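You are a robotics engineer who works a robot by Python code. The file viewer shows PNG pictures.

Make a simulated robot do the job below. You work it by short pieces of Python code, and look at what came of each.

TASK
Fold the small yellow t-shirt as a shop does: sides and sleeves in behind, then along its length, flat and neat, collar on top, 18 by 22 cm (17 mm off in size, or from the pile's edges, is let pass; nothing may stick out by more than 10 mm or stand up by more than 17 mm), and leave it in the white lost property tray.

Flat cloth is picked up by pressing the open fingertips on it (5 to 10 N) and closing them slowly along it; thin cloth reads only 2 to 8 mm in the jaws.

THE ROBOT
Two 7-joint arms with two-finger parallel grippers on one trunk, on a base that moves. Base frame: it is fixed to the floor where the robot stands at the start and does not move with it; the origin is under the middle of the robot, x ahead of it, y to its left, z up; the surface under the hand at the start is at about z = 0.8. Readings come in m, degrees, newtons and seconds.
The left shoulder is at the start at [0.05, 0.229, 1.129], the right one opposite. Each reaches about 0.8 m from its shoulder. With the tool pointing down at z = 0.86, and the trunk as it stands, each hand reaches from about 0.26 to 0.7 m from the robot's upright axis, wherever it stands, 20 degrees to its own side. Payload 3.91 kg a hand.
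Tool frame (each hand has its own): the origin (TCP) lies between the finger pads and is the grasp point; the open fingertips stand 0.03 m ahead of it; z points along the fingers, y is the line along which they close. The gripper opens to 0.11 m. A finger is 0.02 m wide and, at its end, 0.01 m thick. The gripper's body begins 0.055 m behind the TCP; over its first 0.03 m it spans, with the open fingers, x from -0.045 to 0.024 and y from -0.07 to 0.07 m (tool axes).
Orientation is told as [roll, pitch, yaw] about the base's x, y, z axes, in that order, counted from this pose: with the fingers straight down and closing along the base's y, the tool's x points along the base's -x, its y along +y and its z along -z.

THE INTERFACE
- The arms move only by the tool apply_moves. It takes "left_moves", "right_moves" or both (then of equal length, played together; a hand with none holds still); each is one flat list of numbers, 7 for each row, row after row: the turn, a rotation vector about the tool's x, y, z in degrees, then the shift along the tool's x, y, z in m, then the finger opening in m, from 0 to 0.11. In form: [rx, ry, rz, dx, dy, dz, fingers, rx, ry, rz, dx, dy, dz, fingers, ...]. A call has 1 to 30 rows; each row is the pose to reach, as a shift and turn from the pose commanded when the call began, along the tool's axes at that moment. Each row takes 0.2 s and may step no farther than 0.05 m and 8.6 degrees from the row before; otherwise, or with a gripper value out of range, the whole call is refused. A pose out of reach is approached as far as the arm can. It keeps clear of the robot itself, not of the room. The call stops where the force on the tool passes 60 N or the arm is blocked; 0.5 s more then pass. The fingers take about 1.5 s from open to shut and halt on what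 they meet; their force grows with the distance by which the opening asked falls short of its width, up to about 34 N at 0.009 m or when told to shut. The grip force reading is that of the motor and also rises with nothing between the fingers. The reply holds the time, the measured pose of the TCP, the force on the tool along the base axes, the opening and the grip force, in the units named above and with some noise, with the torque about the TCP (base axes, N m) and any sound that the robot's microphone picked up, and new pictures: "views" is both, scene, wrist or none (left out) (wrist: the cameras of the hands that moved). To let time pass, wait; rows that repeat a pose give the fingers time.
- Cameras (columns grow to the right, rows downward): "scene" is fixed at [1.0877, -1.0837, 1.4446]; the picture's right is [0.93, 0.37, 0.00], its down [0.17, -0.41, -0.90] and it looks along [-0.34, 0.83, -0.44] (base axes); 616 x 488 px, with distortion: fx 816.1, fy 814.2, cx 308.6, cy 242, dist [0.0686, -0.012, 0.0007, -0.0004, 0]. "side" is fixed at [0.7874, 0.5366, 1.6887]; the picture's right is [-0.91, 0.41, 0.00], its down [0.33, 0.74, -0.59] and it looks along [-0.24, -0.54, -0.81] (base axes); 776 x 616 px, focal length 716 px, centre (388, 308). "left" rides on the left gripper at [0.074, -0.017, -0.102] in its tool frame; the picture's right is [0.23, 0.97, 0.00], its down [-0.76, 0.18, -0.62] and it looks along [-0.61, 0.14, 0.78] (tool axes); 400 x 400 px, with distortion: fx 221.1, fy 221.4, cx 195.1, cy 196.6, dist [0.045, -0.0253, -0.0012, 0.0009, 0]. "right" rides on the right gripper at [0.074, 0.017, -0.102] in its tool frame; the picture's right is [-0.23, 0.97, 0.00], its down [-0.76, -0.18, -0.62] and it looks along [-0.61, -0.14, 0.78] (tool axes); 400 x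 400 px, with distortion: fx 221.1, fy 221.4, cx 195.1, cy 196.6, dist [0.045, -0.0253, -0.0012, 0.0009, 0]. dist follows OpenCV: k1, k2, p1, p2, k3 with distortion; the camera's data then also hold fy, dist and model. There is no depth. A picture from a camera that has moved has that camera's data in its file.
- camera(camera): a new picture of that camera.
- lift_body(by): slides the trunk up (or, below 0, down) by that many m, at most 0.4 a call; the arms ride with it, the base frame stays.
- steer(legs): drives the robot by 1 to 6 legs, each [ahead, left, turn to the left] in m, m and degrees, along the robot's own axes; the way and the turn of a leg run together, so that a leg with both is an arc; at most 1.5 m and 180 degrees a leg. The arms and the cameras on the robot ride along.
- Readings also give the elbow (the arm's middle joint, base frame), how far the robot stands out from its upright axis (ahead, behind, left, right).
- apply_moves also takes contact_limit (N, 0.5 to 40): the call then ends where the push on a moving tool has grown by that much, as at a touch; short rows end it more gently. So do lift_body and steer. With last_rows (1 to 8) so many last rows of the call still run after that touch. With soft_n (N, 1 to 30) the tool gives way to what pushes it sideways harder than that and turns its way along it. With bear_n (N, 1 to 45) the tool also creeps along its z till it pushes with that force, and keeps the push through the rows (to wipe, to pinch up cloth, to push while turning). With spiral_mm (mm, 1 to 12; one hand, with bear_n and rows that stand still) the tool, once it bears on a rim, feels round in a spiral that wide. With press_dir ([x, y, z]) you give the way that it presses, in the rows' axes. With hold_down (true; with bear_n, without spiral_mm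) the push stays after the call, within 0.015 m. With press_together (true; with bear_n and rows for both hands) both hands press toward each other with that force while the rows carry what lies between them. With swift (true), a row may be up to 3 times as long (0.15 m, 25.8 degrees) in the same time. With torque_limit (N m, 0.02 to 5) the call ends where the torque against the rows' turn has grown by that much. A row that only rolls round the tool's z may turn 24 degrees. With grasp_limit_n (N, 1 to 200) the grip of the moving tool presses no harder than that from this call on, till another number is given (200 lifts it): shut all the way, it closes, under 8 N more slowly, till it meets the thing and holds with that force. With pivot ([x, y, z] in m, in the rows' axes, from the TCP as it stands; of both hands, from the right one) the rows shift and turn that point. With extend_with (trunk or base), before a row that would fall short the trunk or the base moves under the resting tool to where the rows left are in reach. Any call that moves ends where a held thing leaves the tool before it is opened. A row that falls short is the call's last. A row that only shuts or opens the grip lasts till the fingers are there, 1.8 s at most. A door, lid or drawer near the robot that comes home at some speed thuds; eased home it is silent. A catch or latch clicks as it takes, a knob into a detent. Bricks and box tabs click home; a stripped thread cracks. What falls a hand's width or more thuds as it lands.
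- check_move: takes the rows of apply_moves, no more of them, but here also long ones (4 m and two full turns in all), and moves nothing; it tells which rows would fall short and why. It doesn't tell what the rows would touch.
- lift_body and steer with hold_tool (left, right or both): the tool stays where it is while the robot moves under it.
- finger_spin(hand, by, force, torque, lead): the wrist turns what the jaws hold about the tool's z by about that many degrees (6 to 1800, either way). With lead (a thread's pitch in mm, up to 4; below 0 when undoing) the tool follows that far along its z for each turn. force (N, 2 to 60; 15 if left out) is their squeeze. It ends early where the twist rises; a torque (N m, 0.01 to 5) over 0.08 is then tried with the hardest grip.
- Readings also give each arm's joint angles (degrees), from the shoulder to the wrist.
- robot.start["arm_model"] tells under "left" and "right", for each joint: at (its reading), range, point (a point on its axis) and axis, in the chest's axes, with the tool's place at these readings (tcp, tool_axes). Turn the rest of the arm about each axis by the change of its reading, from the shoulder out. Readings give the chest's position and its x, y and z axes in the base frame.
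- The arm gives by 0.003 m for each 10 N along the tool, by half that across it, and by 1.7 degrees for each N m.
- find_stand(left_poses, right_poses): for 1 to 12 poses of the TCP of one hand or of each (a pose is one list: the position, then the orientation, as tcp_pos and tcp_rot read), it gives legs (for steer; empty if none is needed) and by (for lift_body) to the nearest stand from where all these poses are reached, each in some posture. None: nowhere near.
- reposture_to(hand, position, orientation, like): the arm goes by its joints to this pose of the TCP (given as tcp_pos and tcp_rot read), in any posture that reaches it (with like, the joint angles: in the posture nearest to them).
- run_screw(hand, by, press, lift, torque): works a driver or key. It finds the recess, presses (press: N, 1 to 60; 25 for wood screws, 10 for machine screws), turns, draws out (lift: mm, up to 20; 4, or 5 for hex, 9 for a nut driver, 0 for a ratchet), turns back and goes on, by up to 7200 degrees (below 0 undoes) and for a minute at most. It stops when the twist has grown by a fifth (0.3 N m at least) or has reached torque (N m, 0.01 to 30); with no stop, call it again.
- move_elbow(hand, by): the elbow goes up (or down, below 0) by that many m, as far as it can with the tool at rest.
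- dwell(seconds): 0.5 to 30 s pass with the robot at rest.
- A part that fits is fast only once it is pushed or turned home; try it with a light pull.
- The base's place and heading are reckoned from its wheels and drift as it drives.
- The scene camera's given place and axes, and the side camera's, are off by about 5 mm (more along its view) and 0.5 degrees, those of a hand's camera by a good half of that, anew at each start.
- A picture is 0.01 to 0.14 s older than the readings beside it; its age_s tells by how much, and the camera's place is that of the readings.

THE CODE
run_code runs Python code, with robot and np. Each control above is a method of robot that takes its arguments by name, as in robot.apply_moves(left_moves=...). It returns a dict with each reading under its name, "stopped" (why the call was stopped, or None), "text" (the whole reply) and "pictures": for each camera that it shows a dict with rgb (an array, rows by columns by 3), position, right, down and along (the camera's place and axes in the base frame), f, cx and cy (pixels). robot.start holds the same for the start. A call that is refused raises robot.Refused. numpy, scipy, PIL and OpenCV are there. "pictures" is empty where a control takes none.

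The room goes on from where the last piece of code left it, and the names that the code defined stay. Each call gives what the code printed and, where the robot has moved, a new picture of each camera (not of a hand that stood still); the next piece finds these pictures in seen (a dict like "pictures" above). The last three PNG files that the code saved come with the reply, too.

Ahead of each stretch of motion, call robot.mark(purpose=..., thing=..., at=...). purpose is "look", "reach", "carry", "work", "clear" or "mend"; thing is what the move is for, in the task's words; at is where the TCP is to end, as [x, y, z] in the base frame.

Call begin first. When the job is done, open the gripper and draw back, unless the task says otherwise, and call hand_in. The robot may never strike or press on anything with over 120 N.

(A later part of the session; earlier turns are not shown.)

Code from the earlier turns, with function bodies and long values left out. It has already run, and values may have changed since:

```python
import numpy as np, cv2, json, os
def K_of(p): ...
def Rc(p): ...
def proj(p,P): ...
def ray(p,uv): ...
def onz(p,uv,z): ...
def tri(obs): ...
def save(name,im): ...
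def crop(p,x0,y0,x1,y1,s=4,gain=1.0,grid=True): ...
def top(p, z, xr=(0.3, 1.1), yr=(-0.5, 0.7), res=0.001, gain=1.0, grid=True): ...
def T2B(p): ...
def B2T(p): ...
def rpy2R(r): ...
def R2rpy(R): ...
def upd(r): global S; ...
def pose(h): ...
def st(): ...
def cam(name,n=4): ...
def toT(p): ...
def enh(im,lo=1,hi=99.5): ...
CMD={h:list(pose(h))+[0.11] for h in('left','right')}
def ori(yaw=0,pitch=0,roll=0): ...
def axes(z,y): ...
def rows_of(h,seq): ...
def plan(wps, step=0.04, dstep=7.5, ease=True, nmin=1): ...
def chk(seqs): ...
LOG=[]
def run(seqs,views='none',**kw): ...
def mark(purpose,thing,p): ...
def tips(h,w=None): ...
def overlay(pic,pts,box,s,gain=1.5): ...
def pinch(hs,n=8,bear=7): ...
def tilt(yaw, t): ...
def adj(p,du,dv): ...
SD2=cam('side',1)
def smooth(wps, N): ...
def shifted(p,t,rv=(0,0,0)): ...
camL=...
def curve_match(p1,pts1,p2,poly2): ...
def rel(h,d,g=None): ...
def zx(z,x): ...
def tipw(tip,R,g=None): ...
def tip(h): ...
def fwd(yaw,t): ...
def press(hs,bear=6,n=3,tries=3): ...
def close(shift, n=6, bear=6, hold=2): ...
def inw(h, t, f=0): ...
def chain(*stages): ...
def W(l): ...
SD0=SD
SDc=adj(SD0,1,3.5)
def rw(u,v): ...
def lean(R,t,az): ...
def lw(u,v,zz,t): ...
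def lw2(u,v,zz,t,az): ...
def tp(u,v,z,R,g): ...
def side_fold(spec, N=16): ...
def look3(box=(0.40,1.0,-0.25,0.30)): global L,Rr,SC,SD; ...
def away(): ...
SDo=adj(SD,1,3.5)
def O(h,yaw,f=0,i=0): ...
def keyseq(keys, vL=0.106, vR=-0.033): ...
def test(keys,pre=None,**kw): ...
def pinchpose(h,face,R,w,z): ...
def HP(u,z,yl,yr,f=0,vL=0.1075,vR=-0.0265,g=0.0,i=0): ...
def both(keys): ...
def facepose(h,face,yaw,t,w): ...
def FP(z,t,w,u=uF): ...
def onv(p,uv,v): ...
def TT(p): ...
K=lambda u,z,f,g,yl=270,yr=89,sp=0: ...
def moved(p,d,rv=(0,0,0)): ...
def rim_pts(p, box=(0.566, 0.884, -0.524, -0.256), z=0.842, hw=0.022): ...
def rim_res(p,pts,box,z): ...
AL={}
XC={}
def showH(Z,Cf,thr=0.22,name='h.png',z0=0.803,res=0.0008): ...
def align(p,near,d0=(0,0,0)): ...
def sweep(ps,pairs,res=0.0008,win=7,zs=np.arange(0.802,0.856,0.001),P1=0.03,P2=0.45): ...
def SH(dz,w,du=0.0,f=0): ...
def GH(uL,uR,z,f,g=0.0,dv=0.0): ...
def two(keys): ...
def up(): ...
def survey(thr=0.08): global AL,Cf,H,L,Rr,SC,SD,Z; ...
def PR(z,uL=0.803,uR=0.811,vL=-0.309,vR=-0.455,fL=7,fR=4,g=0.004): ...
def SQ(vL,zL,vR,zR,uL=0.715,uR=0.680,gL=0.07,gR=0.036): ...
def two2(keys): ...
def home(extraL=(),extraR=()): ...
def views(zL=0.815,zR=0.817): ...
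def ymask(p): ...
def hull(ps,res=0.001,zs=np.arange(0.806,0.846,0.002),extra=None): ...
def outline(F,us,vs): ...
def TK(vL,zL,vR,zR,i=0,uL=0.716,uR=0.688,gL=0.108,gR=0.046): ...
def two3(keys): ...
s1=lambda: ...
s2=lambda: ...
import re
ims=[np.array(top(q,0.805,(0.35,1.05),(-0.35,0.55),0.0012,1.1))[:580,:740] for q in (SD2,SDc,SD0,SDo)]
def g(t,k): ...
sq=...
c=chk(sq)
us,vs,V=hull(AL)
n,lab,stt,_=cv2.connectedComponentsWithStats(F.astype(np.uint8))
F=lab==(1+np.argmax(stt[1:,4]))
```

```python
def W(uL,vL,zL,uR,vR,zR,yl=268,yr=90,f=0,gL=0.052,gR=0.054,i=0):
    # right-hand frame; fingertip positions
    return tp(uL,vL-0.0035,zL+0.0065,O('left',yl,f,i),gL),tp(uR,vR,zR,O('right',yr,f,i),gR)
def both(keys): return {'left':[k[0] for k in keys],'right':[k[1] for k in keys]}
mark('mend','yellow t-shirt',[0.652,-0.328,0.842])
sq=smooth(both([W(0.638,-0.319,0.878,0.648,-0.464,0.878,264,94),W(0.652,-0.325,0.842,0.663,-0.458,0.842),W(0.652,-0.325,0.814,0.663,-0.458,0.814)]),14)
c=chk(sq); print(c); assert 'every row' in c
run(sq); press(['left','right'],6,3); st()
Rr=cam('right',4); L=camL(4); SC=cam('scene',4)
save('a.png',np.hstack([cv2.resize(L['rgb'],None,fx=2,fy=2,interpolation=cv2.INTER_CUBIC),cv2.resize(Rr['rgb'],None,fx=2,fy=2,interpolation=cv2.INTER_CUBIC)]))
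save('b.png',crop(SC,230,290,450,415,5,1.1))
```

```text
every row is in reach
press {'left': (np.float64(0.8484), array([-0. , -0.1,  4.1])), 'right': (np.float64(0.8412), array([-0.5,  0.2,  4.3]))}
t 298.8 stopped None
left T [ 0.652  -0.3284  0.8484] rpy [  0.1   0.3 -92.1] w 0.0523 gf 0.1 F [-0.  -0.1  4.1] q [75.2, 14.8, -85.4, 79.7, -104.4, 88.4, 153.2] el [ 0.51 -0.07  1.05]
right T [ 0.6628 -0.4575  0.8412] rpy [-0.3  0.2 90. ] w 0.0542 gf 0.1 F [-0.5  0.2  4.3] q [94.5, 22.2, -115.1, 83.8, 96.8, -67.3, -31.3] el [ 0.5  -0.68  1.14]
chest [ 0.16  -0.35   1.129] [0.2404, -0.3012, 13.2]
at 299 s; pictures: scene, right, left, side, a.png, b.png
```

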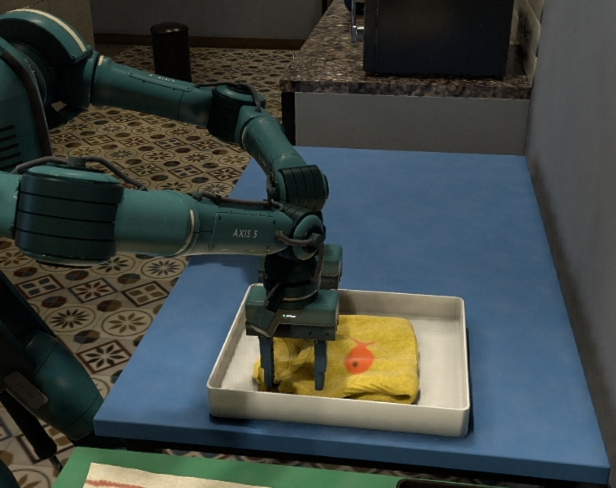

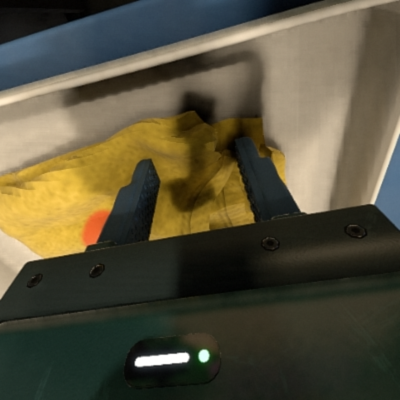

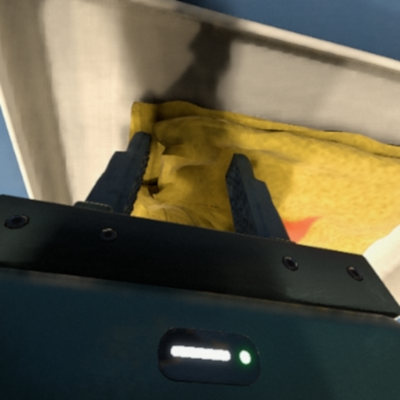

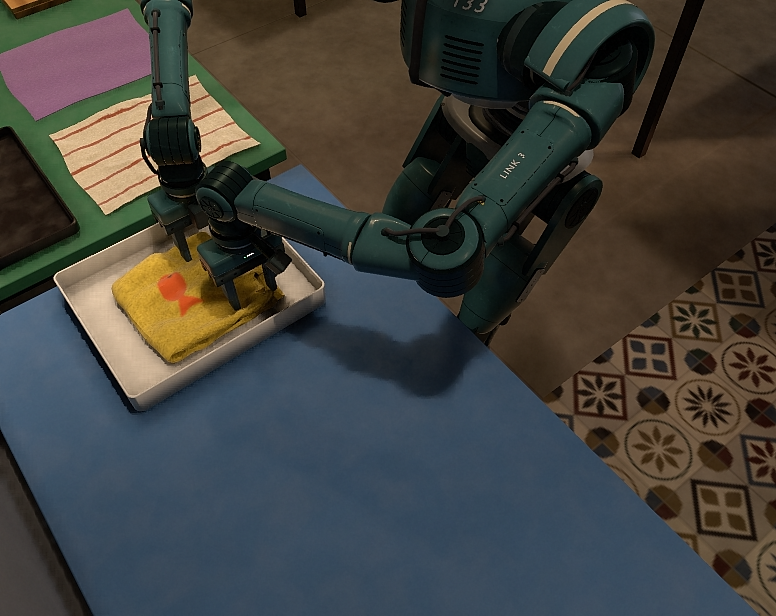

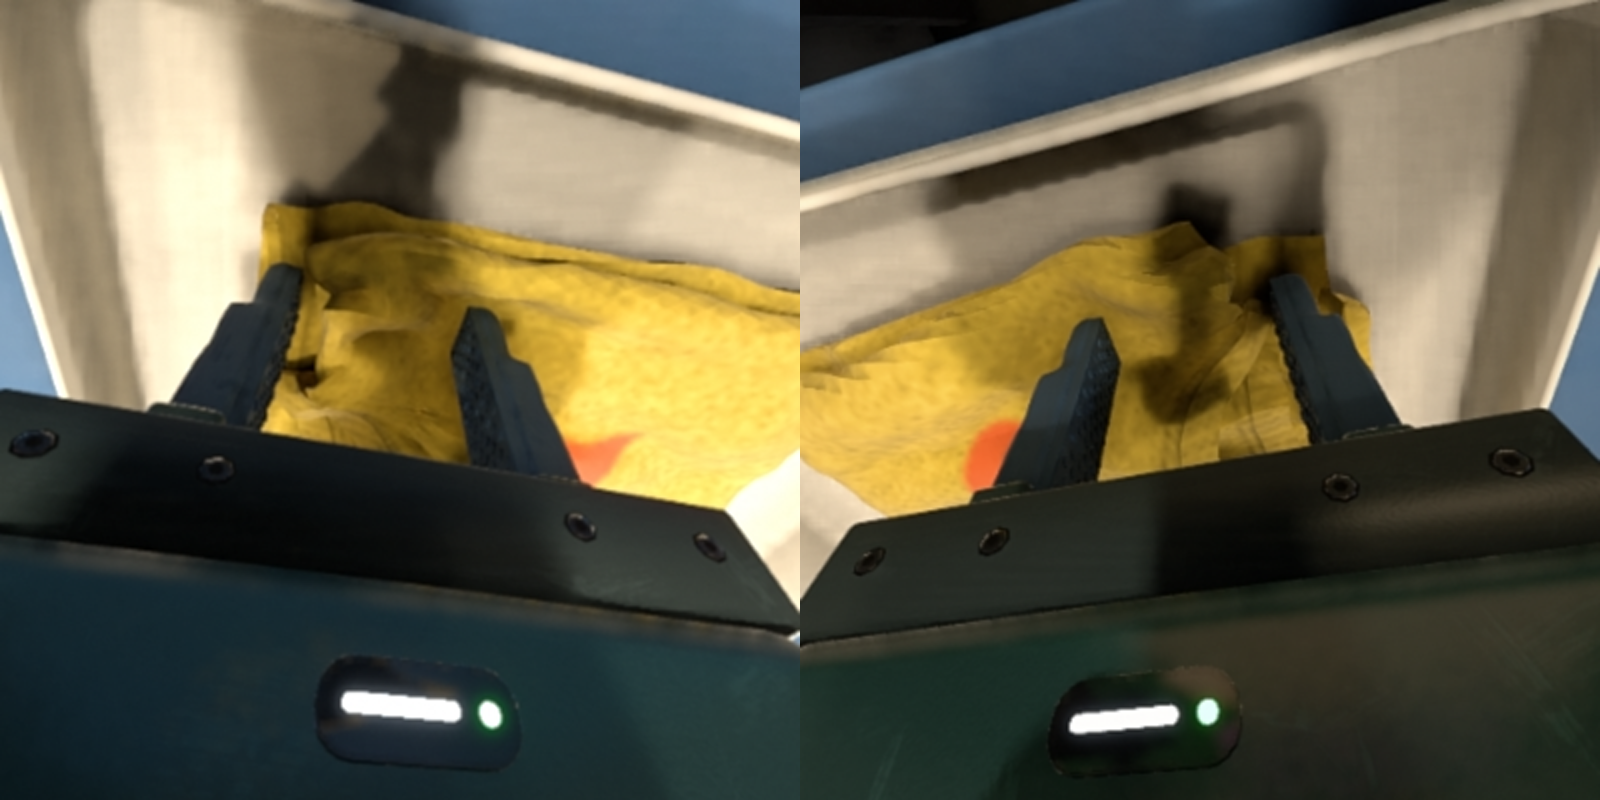

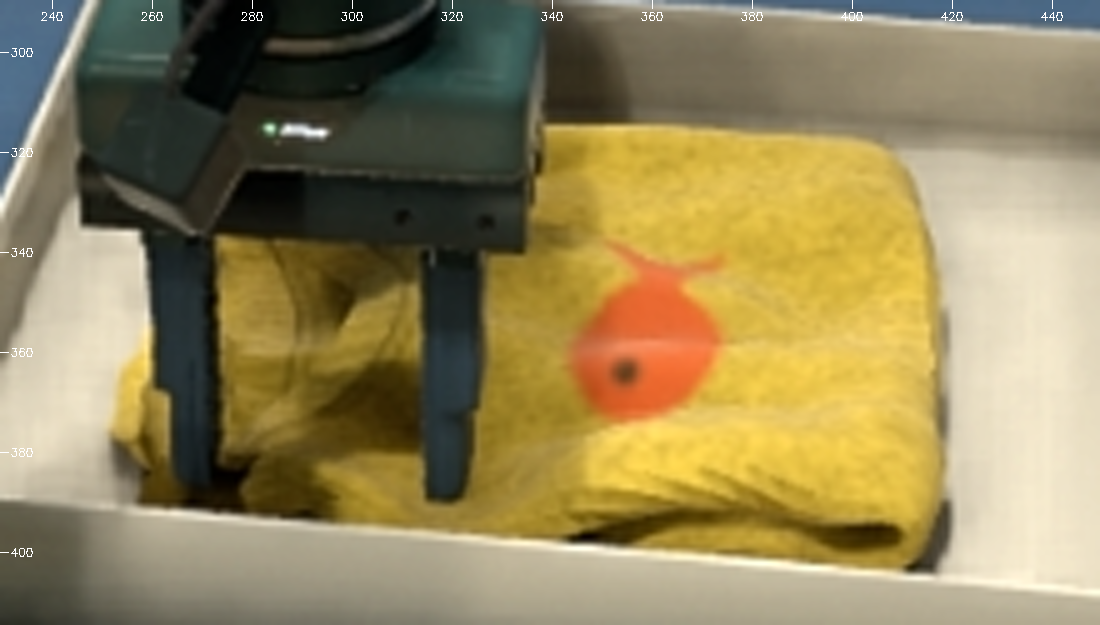

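```python
def tipc(h):
    p,R=pose(h); return p+R@[0,0,0.03]
tl,tr=tipc('left'),tipc('right'); print(tl,tr)
gs=[1,1,0.85,0.7,0.55,0.4,0.25,0.1,0,0,0]; fs=[2.5,4,4,4.5,5,5,5,5,5,5,5]
sq={'left':[tp(tl[0],tl[1],tl[2]+0.001,O('left',268,f),0.052*g) for f,g in zip(fs,gs)],
    'right':[tp(tr[0],tr[1],tr[2]+0.001,O('right',90,f),0.054*g) for f,g in zip(fs,gs)]}
run(sq,bear_n=6); st()
for h in CMD: CMD[h][2]=0.0
sq=smooth(both([W(0.654,-0.325,0.835,0.662,-0.458,0.835,268,90,5,0,0),W(0.664,-0.325,0.875,0.669,-0.458,0.875,268,90,5,0,0)]),6)
run(sq); st()
Rr=cam('right',4); L=camL(4); SC=cam('scene',4); SD=cam('side',4)
save('a.png',np.hstack([cv2.resize(L['rgb'],None,fx=2,fy=2,interpolation=cv2.INTER_CUBIC),cv2.resize(Rr['rgb'],None,fx=2,fy=2,interpolation=cv2.INTER_CUBIC)]))
save('b.png',np.vstack([np.array(crop(SC,230,270,450,415,5,1.1))[:720,:1100],np.array(crop(SD,85,200,305,385,5,1.3))[:900,:1100]]))
```

```text
[ 0.65204375 -0.32824484  0.81840046] [ 0.66295869 -0.45761134  0.81120059]
t 306.8 stopped None
left T [ 0.6496 -0.3284  0.8482] rpy [  4.9  -0.3 -91.9] w 0.0086 gf 18.4 F [ 0.5 -1.   6.4] q [74.9, 16.7, -86.2, 84.9, -108.7, 85.9, 156.9] el [ 0.51 -0.06  1.05]
right T [ 0.6606 -0.4574  0.8407] rpy [-5.1 -0.4 89.9] w 0.0078 gf 12.0 F [-0.7  0.8  5.4] q [95.3, 24.0, -116.0, 88.9, 91.1, -63.7, -26.0] el [ 0.5  -0.69  1.15]
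chest [ 0.16  -0.35   1.129] [0.2404, -0.3012, 13.2]
t 308.7 stopped None
left T [ 0.6615 -0.3284  0.908 ] rpy [  4.8   0.3 -91.9] w 0.0086 gf 17.5 F [ 0.1 -0.5 -0.1] q [80.4, 16.0, -82.7, 83.9, -104.2, 91.9, 155.5] el [ 0.51 -0.06  1.08]
right T [ 0.6663 -0.4588  0.9015] rpy [-4.6  0.1 89.8] w 0.0074 gf 10.1 F [-0.5  0.6 -0.4] q [101.3, 25.1, -112.9, 89.7, 96.5, -70.1, -28.2] el [ 0.49 -0.7   1.18]
chest [ 0.161 -0.35   1.13 ] [0.2405, -0.3012, 13.2]
at 309 s; pictures: scene, right, left, side, a.png, b.png
```

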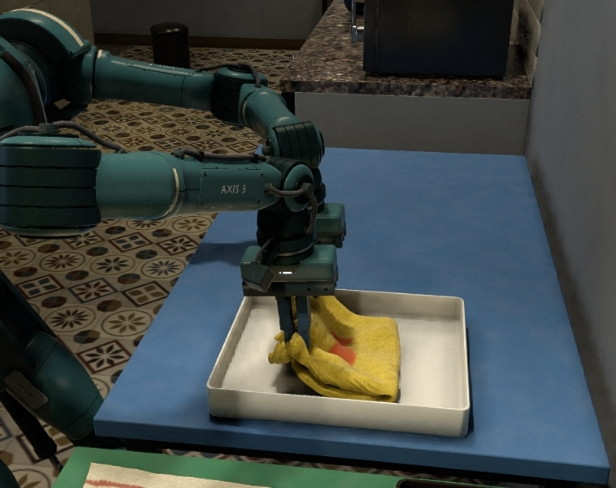

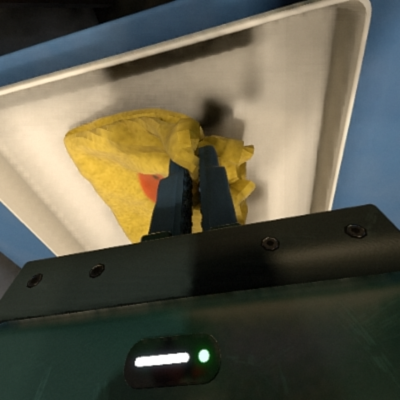

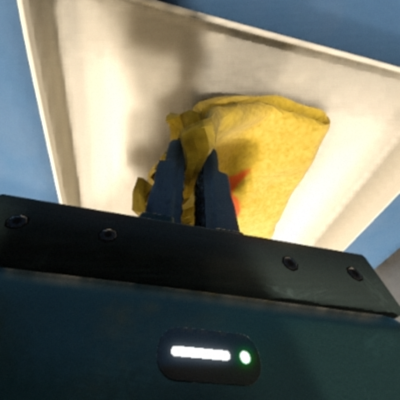

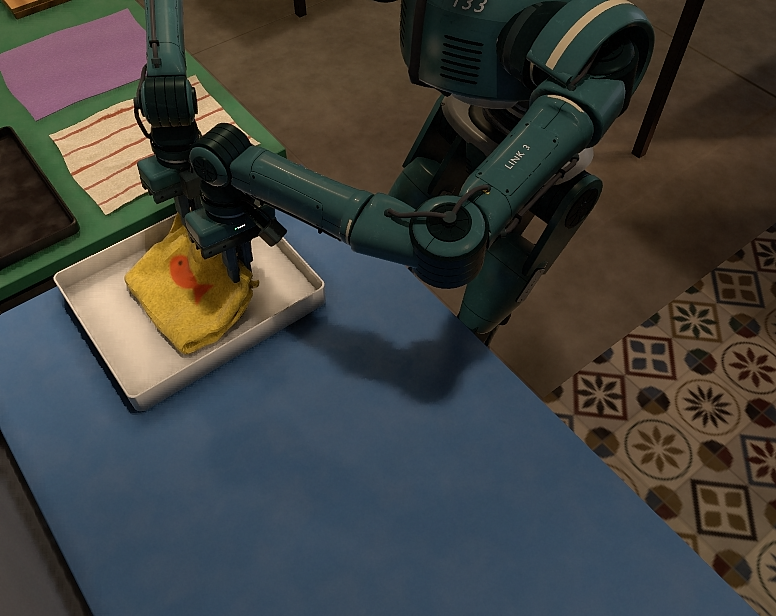

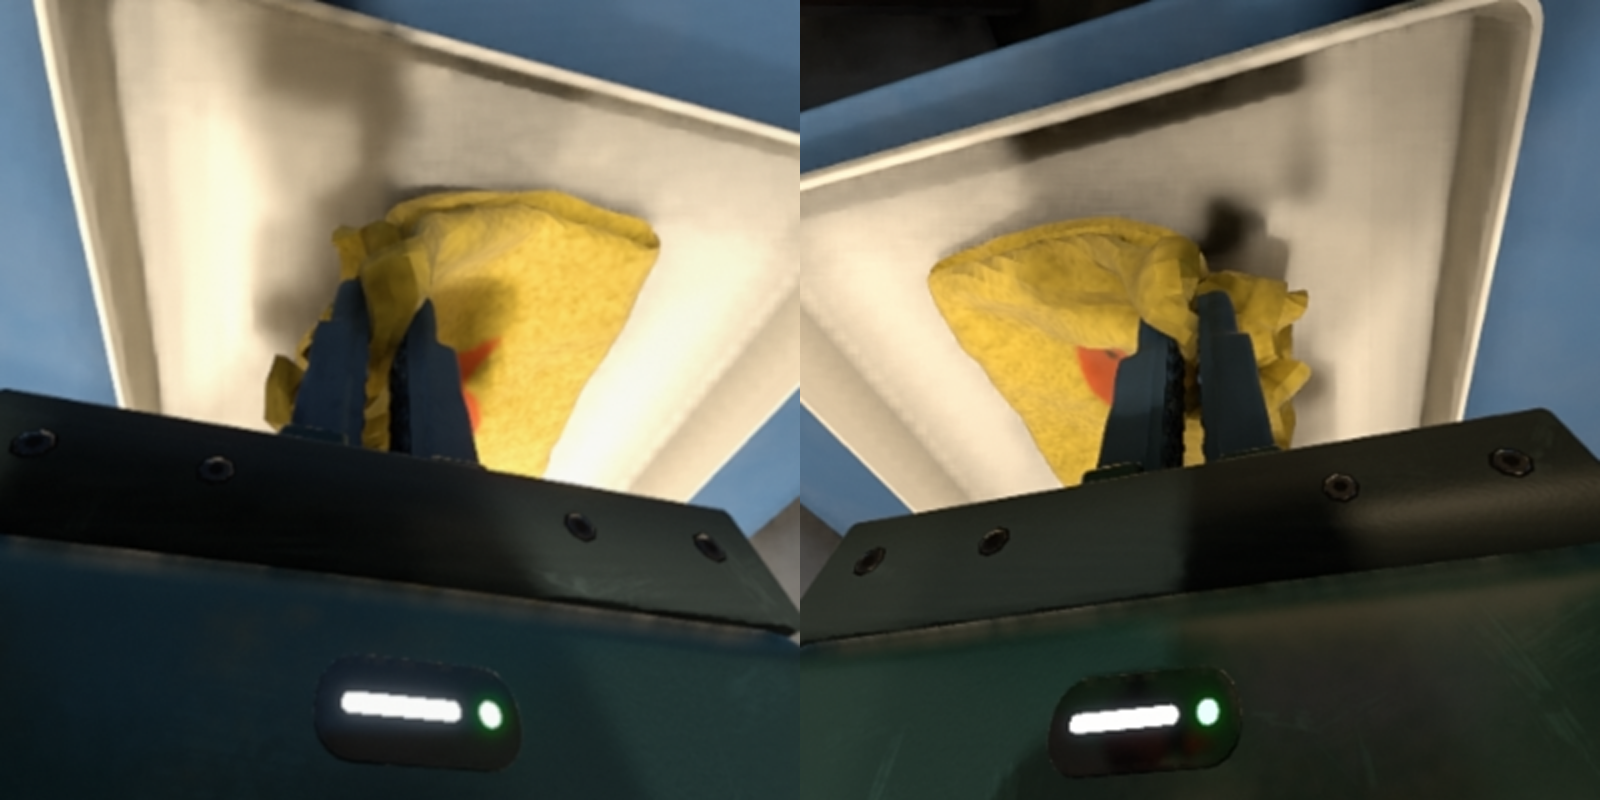

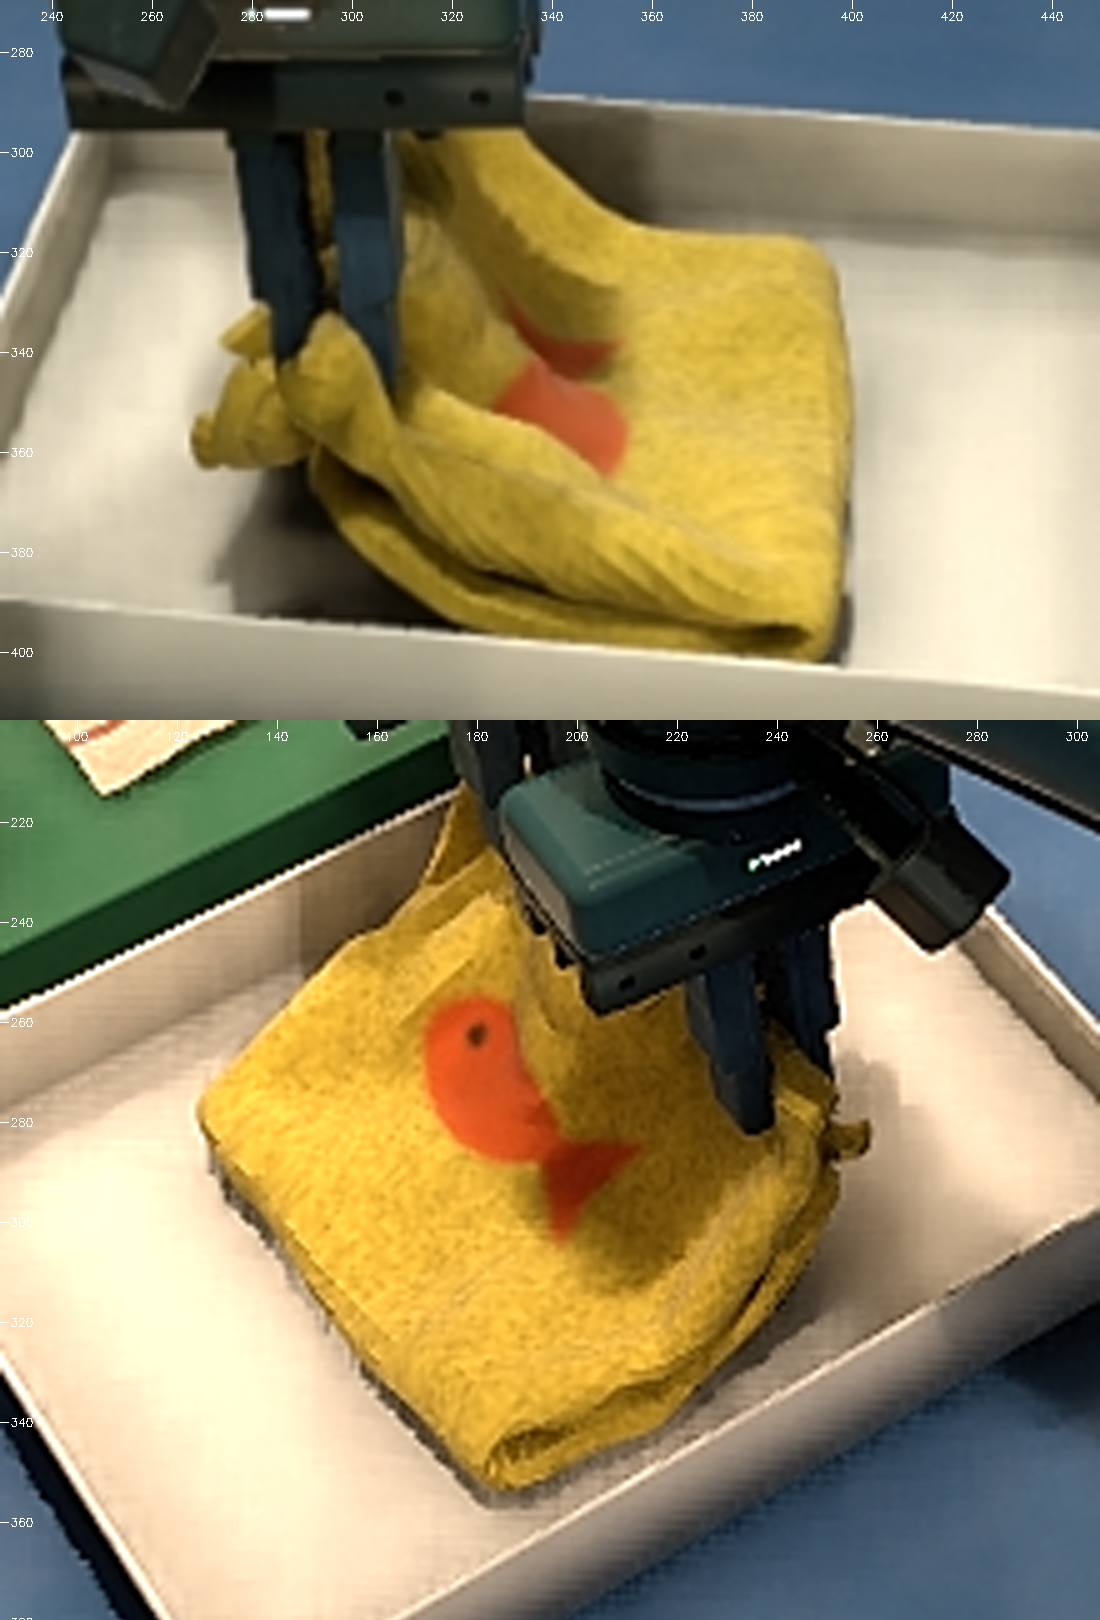

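```python
mark('mend','yellow t-shirt',[0.66,-0.09,1.06])
sq=smooth(both([W(0.69,-0.325,0.94,0.692,-0.458,0.94,268,90,3,0,0),W(0.68,-0.322,1.0,0.68,-0.456,1.0,268,90,0,0,0),W(0.66,-0.316,1.03,0.66,-0.45,1.03,268,90,0,0,0)]),11)
c=chk(sq); assert 'every row' in c,c
run(sq); st()
SC=cam('scene',3)
save('a.png',crop(SC,200,130,480,440,3,1.1))
```

```text
t 311.5 stopped None
left T [ 0.6609 -0.32    1.0632] rpy [ -0.3   0.3 -92.1] w 0.0086 gf 17.2 F [ 0.1 -0.7 -0.4] q [101.5, 14.4, -84.3, 75.7, -81.1, 101.3, 151.3] el [ 0.51 -0.07  1.19]
right T [ 0.6611 -0.4493  1.0564] rpy [ 0.4  0.5 90. ] w 0.0074 gf 9.8 F [-0.5  0.5 -0.5] q [113.7, 22.7, -104.1, 81.9, 112.2, -89.6, -34.4] el [ 0.48 -0.68  1.24]
chest [ 0.161 -0.35   1.131] [0.2405, -0.3012, 13.2]
at 312 s; pictures: scene, right, left, side, a.png
```

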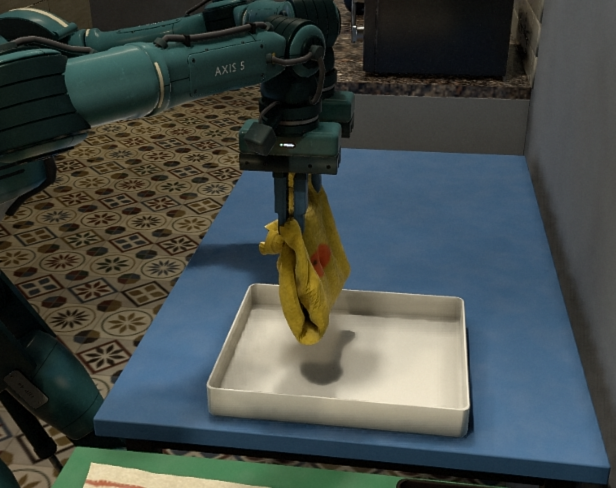

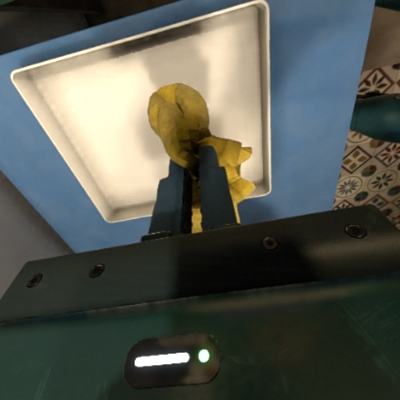

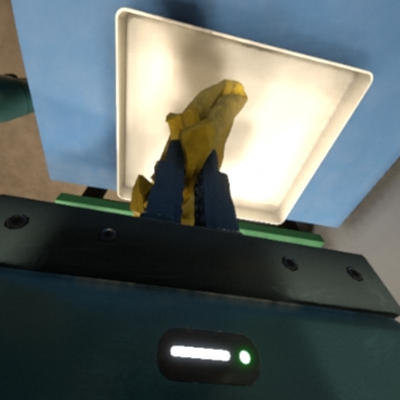

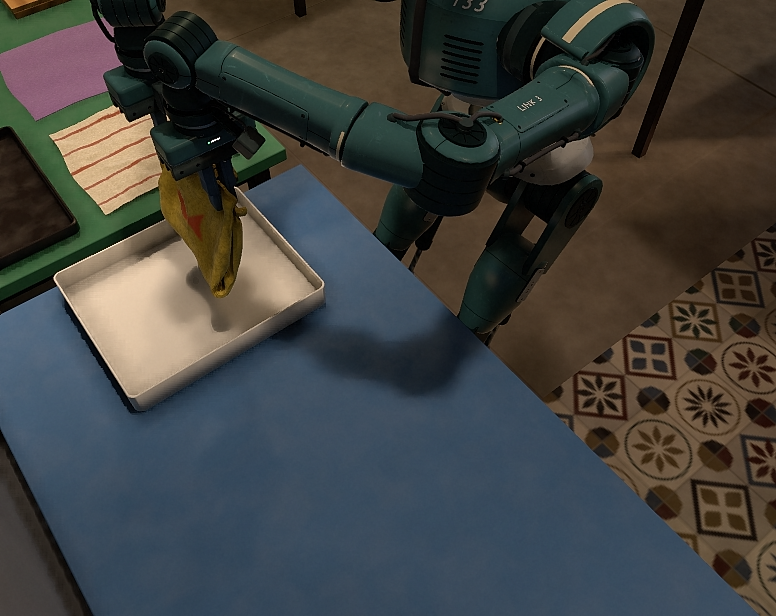

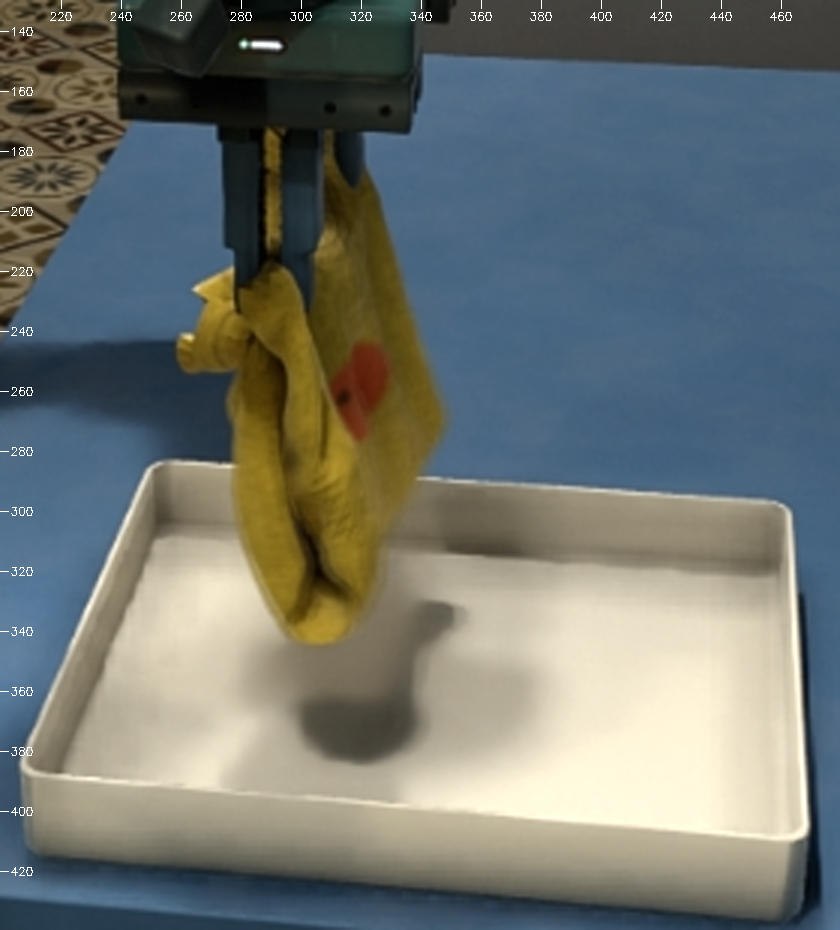

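```python
SCa=moved(SC,XC['C'][:3],XC['C'][3:])
d=ray(SCa,np.array([[306,343.]]))[0]
for v in (-0.48,-0.46): t=(v-SCa['position'][1])/d[1]; print((SCa['position']+t*d).round(3))
zb=(SCa['position']+(-0.46-SCa['position'][1])/d[1]*d)[2]
assert zb>0.852
def refresh():
    for h in CMD:
        p,R=pose(h); CMD[h]=[p,R,CMD[h][2]]
r=upd(robot.steer(legs=[[0.007,0.28,0]])); LOG.append(r['text']); refresh(); st()
SC=cam('scene',3); SD=cam('side',3)
save('a.png',np.hstack([crop(SC,230,100,430,330,4,1.1),crop(SD,200,200,400,430,4,1.2)]))
```

```text
[ 0.684 -0.48   0.89 ]
[ 0.681 -0.46   0.876]
t 315.4 stopped None
left T [ 0.6753 -0.0251  1.063 ] rpy [ -0.4   0.3 -92.1] w 0.0086 gf 17.2 F [ 0.2 -0.4 -0.2] q [101.4, 14.4, -84.3, 75.7, -81.1, 101.3, 151.2] el [0.53 0.23 1.19]
right T [ 0.6759 -0.1543  1.056 ] rpy [ 0.4  0.5 90. ] w 0.0074 gf 9.5 F [-0.5  0.4 -0.2] q [113.7, 22.7, -104.1, 81.8, 112.2, -89.6, -34.5] el [ 0.49 -0.39  1.24]
chest [ 0.175 -0.055  1.131] [0.1841, -0.0099, 13.2]
at 316 s; pictures: scene, right, left, side, a.png
```

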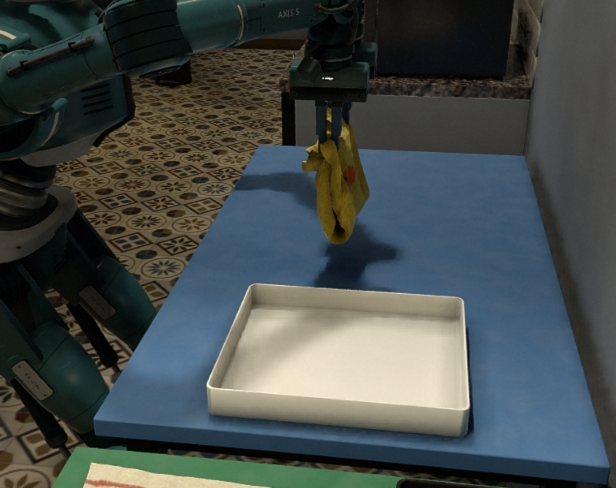

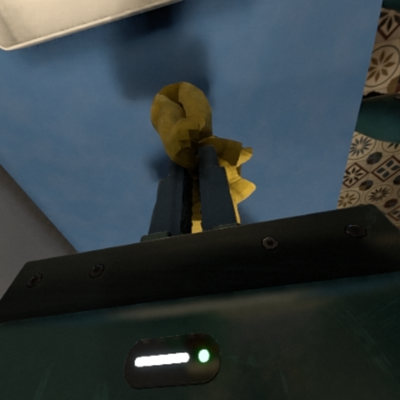

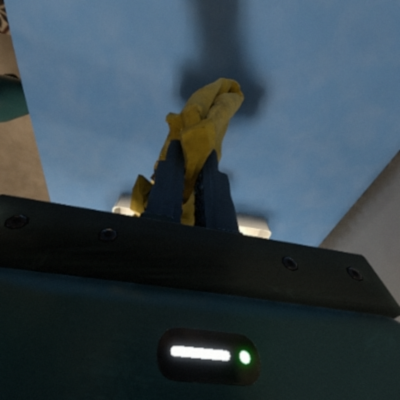

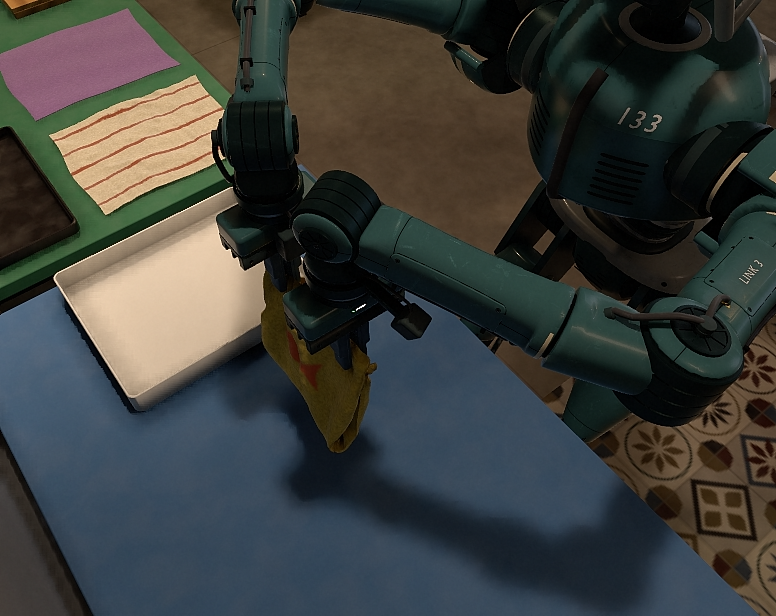

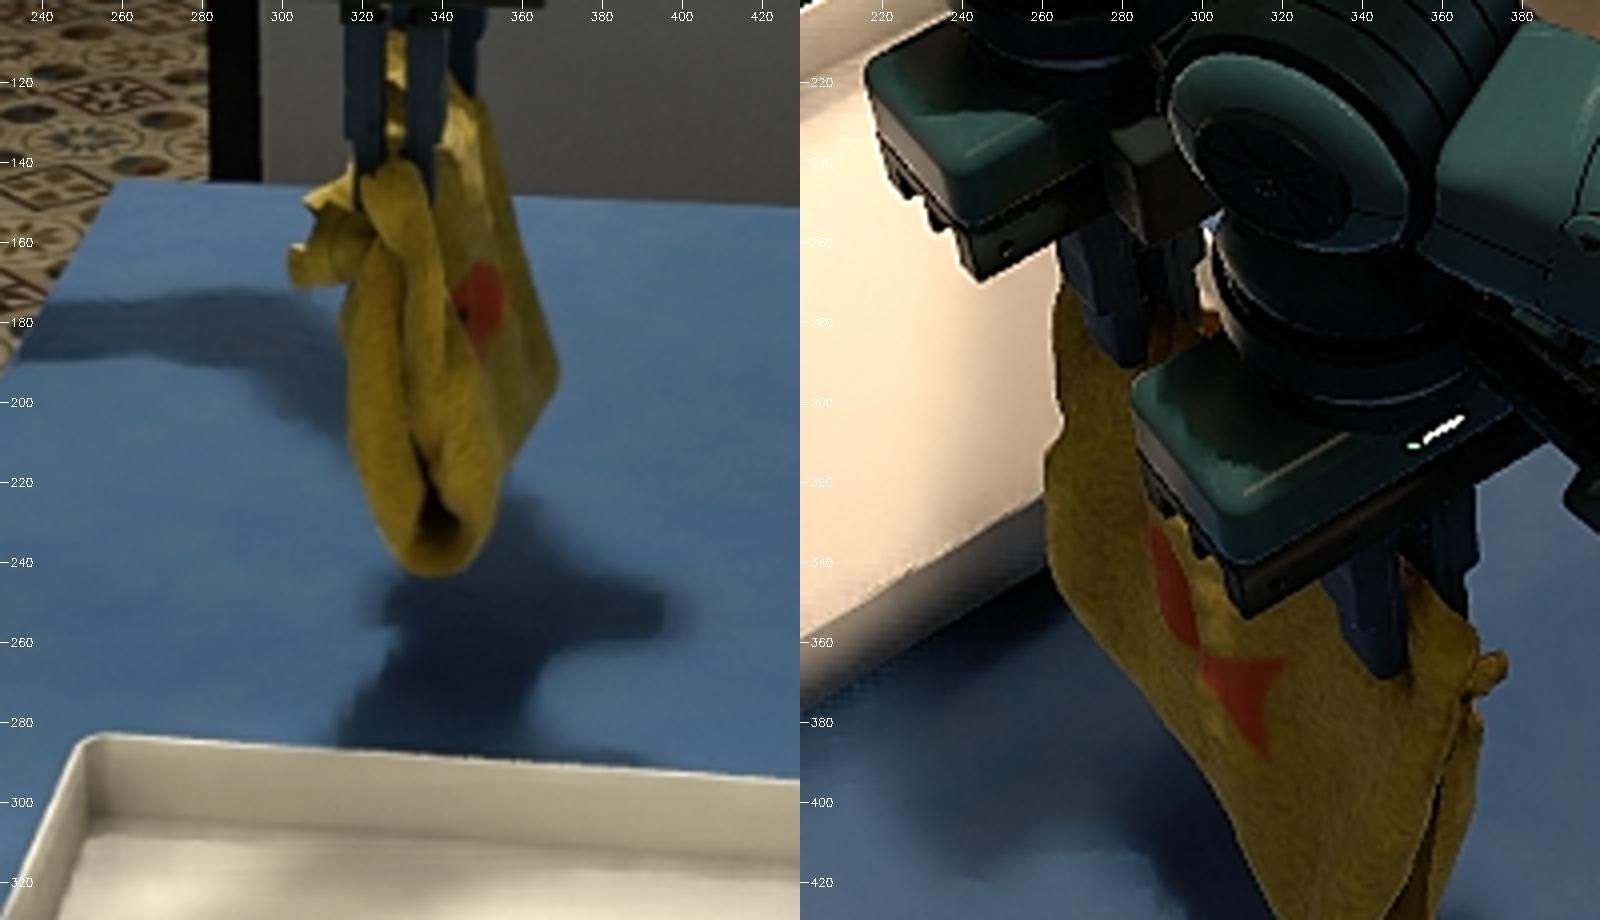

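```python
mark('mend','yellow t-shirt',[0.80,-0.075,0.85])
vL,vR=-0.010,-0.143
def K(u,z,f=0,g=0,yl=268,yr=90): return W(u,vL,z-0.0015,u,vR,z,yl,yr,f,g,g)
sq=smooth(both([K(0.64,0.985,0,0,266,92),K(0.633,0.955,0,0,266,92),K(0.672,0.94,-3),K(0.72,0.915,-5),K(0.77,0.87,-2),K(0.803,0.824,3)]),20)
c=chk(sq); print(c); assert 'every row' in c,c
run(sq); st()
Rr=cam('right',4); L=camL(4); SC=cam('scene',4); SD=cam('side',4)
save('a.png',np.hstack([cv2.resize(L['rgb'],None,fx=2,fy=2,interpolation=cv2.INTER_CUBIC),cv2.resize(Rr['rgb'],None,fx=2,fy=2,interpolation=cv2.INTER_CUBIC)]))
save('b.png',np.vstack([np.array(crop(SC,270,190,490,310,5,1.3))[:600,:1100],np.array(crop(SD,190,330,410,510,5,1.3))[:900,:1100]]))
```

```text
every row is in reach
t 320.2 stopped None
left T [ 0.801  -0.0129  0.8592] rpy [  2.8   0.3 -92. ] w 0.0086 gf 16.8 F [ 0.1 -0.6  1.1] q [82.6, -3.3, -93.2, 29.1, -92.9, 79.9, 121.5] el [0.53 0.13 1.09]
right T [ 0.8007 -0.1423  0.8536] rpy [-3.1  0.  90. ] w 0.0074 gf 10.0 F [-0.4  0.2  0.4] q [87.0, 2.4, -108.5, 36.2, 101.7, -74.1, -57.5] el [ 0.53 -0.28  1.11]
chest [ 0.175 -0.055  1.131] [0.1841, -0.0097, 13.2]
at 322 s; pictures: scene, right, left, side, a.png, b.png
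```

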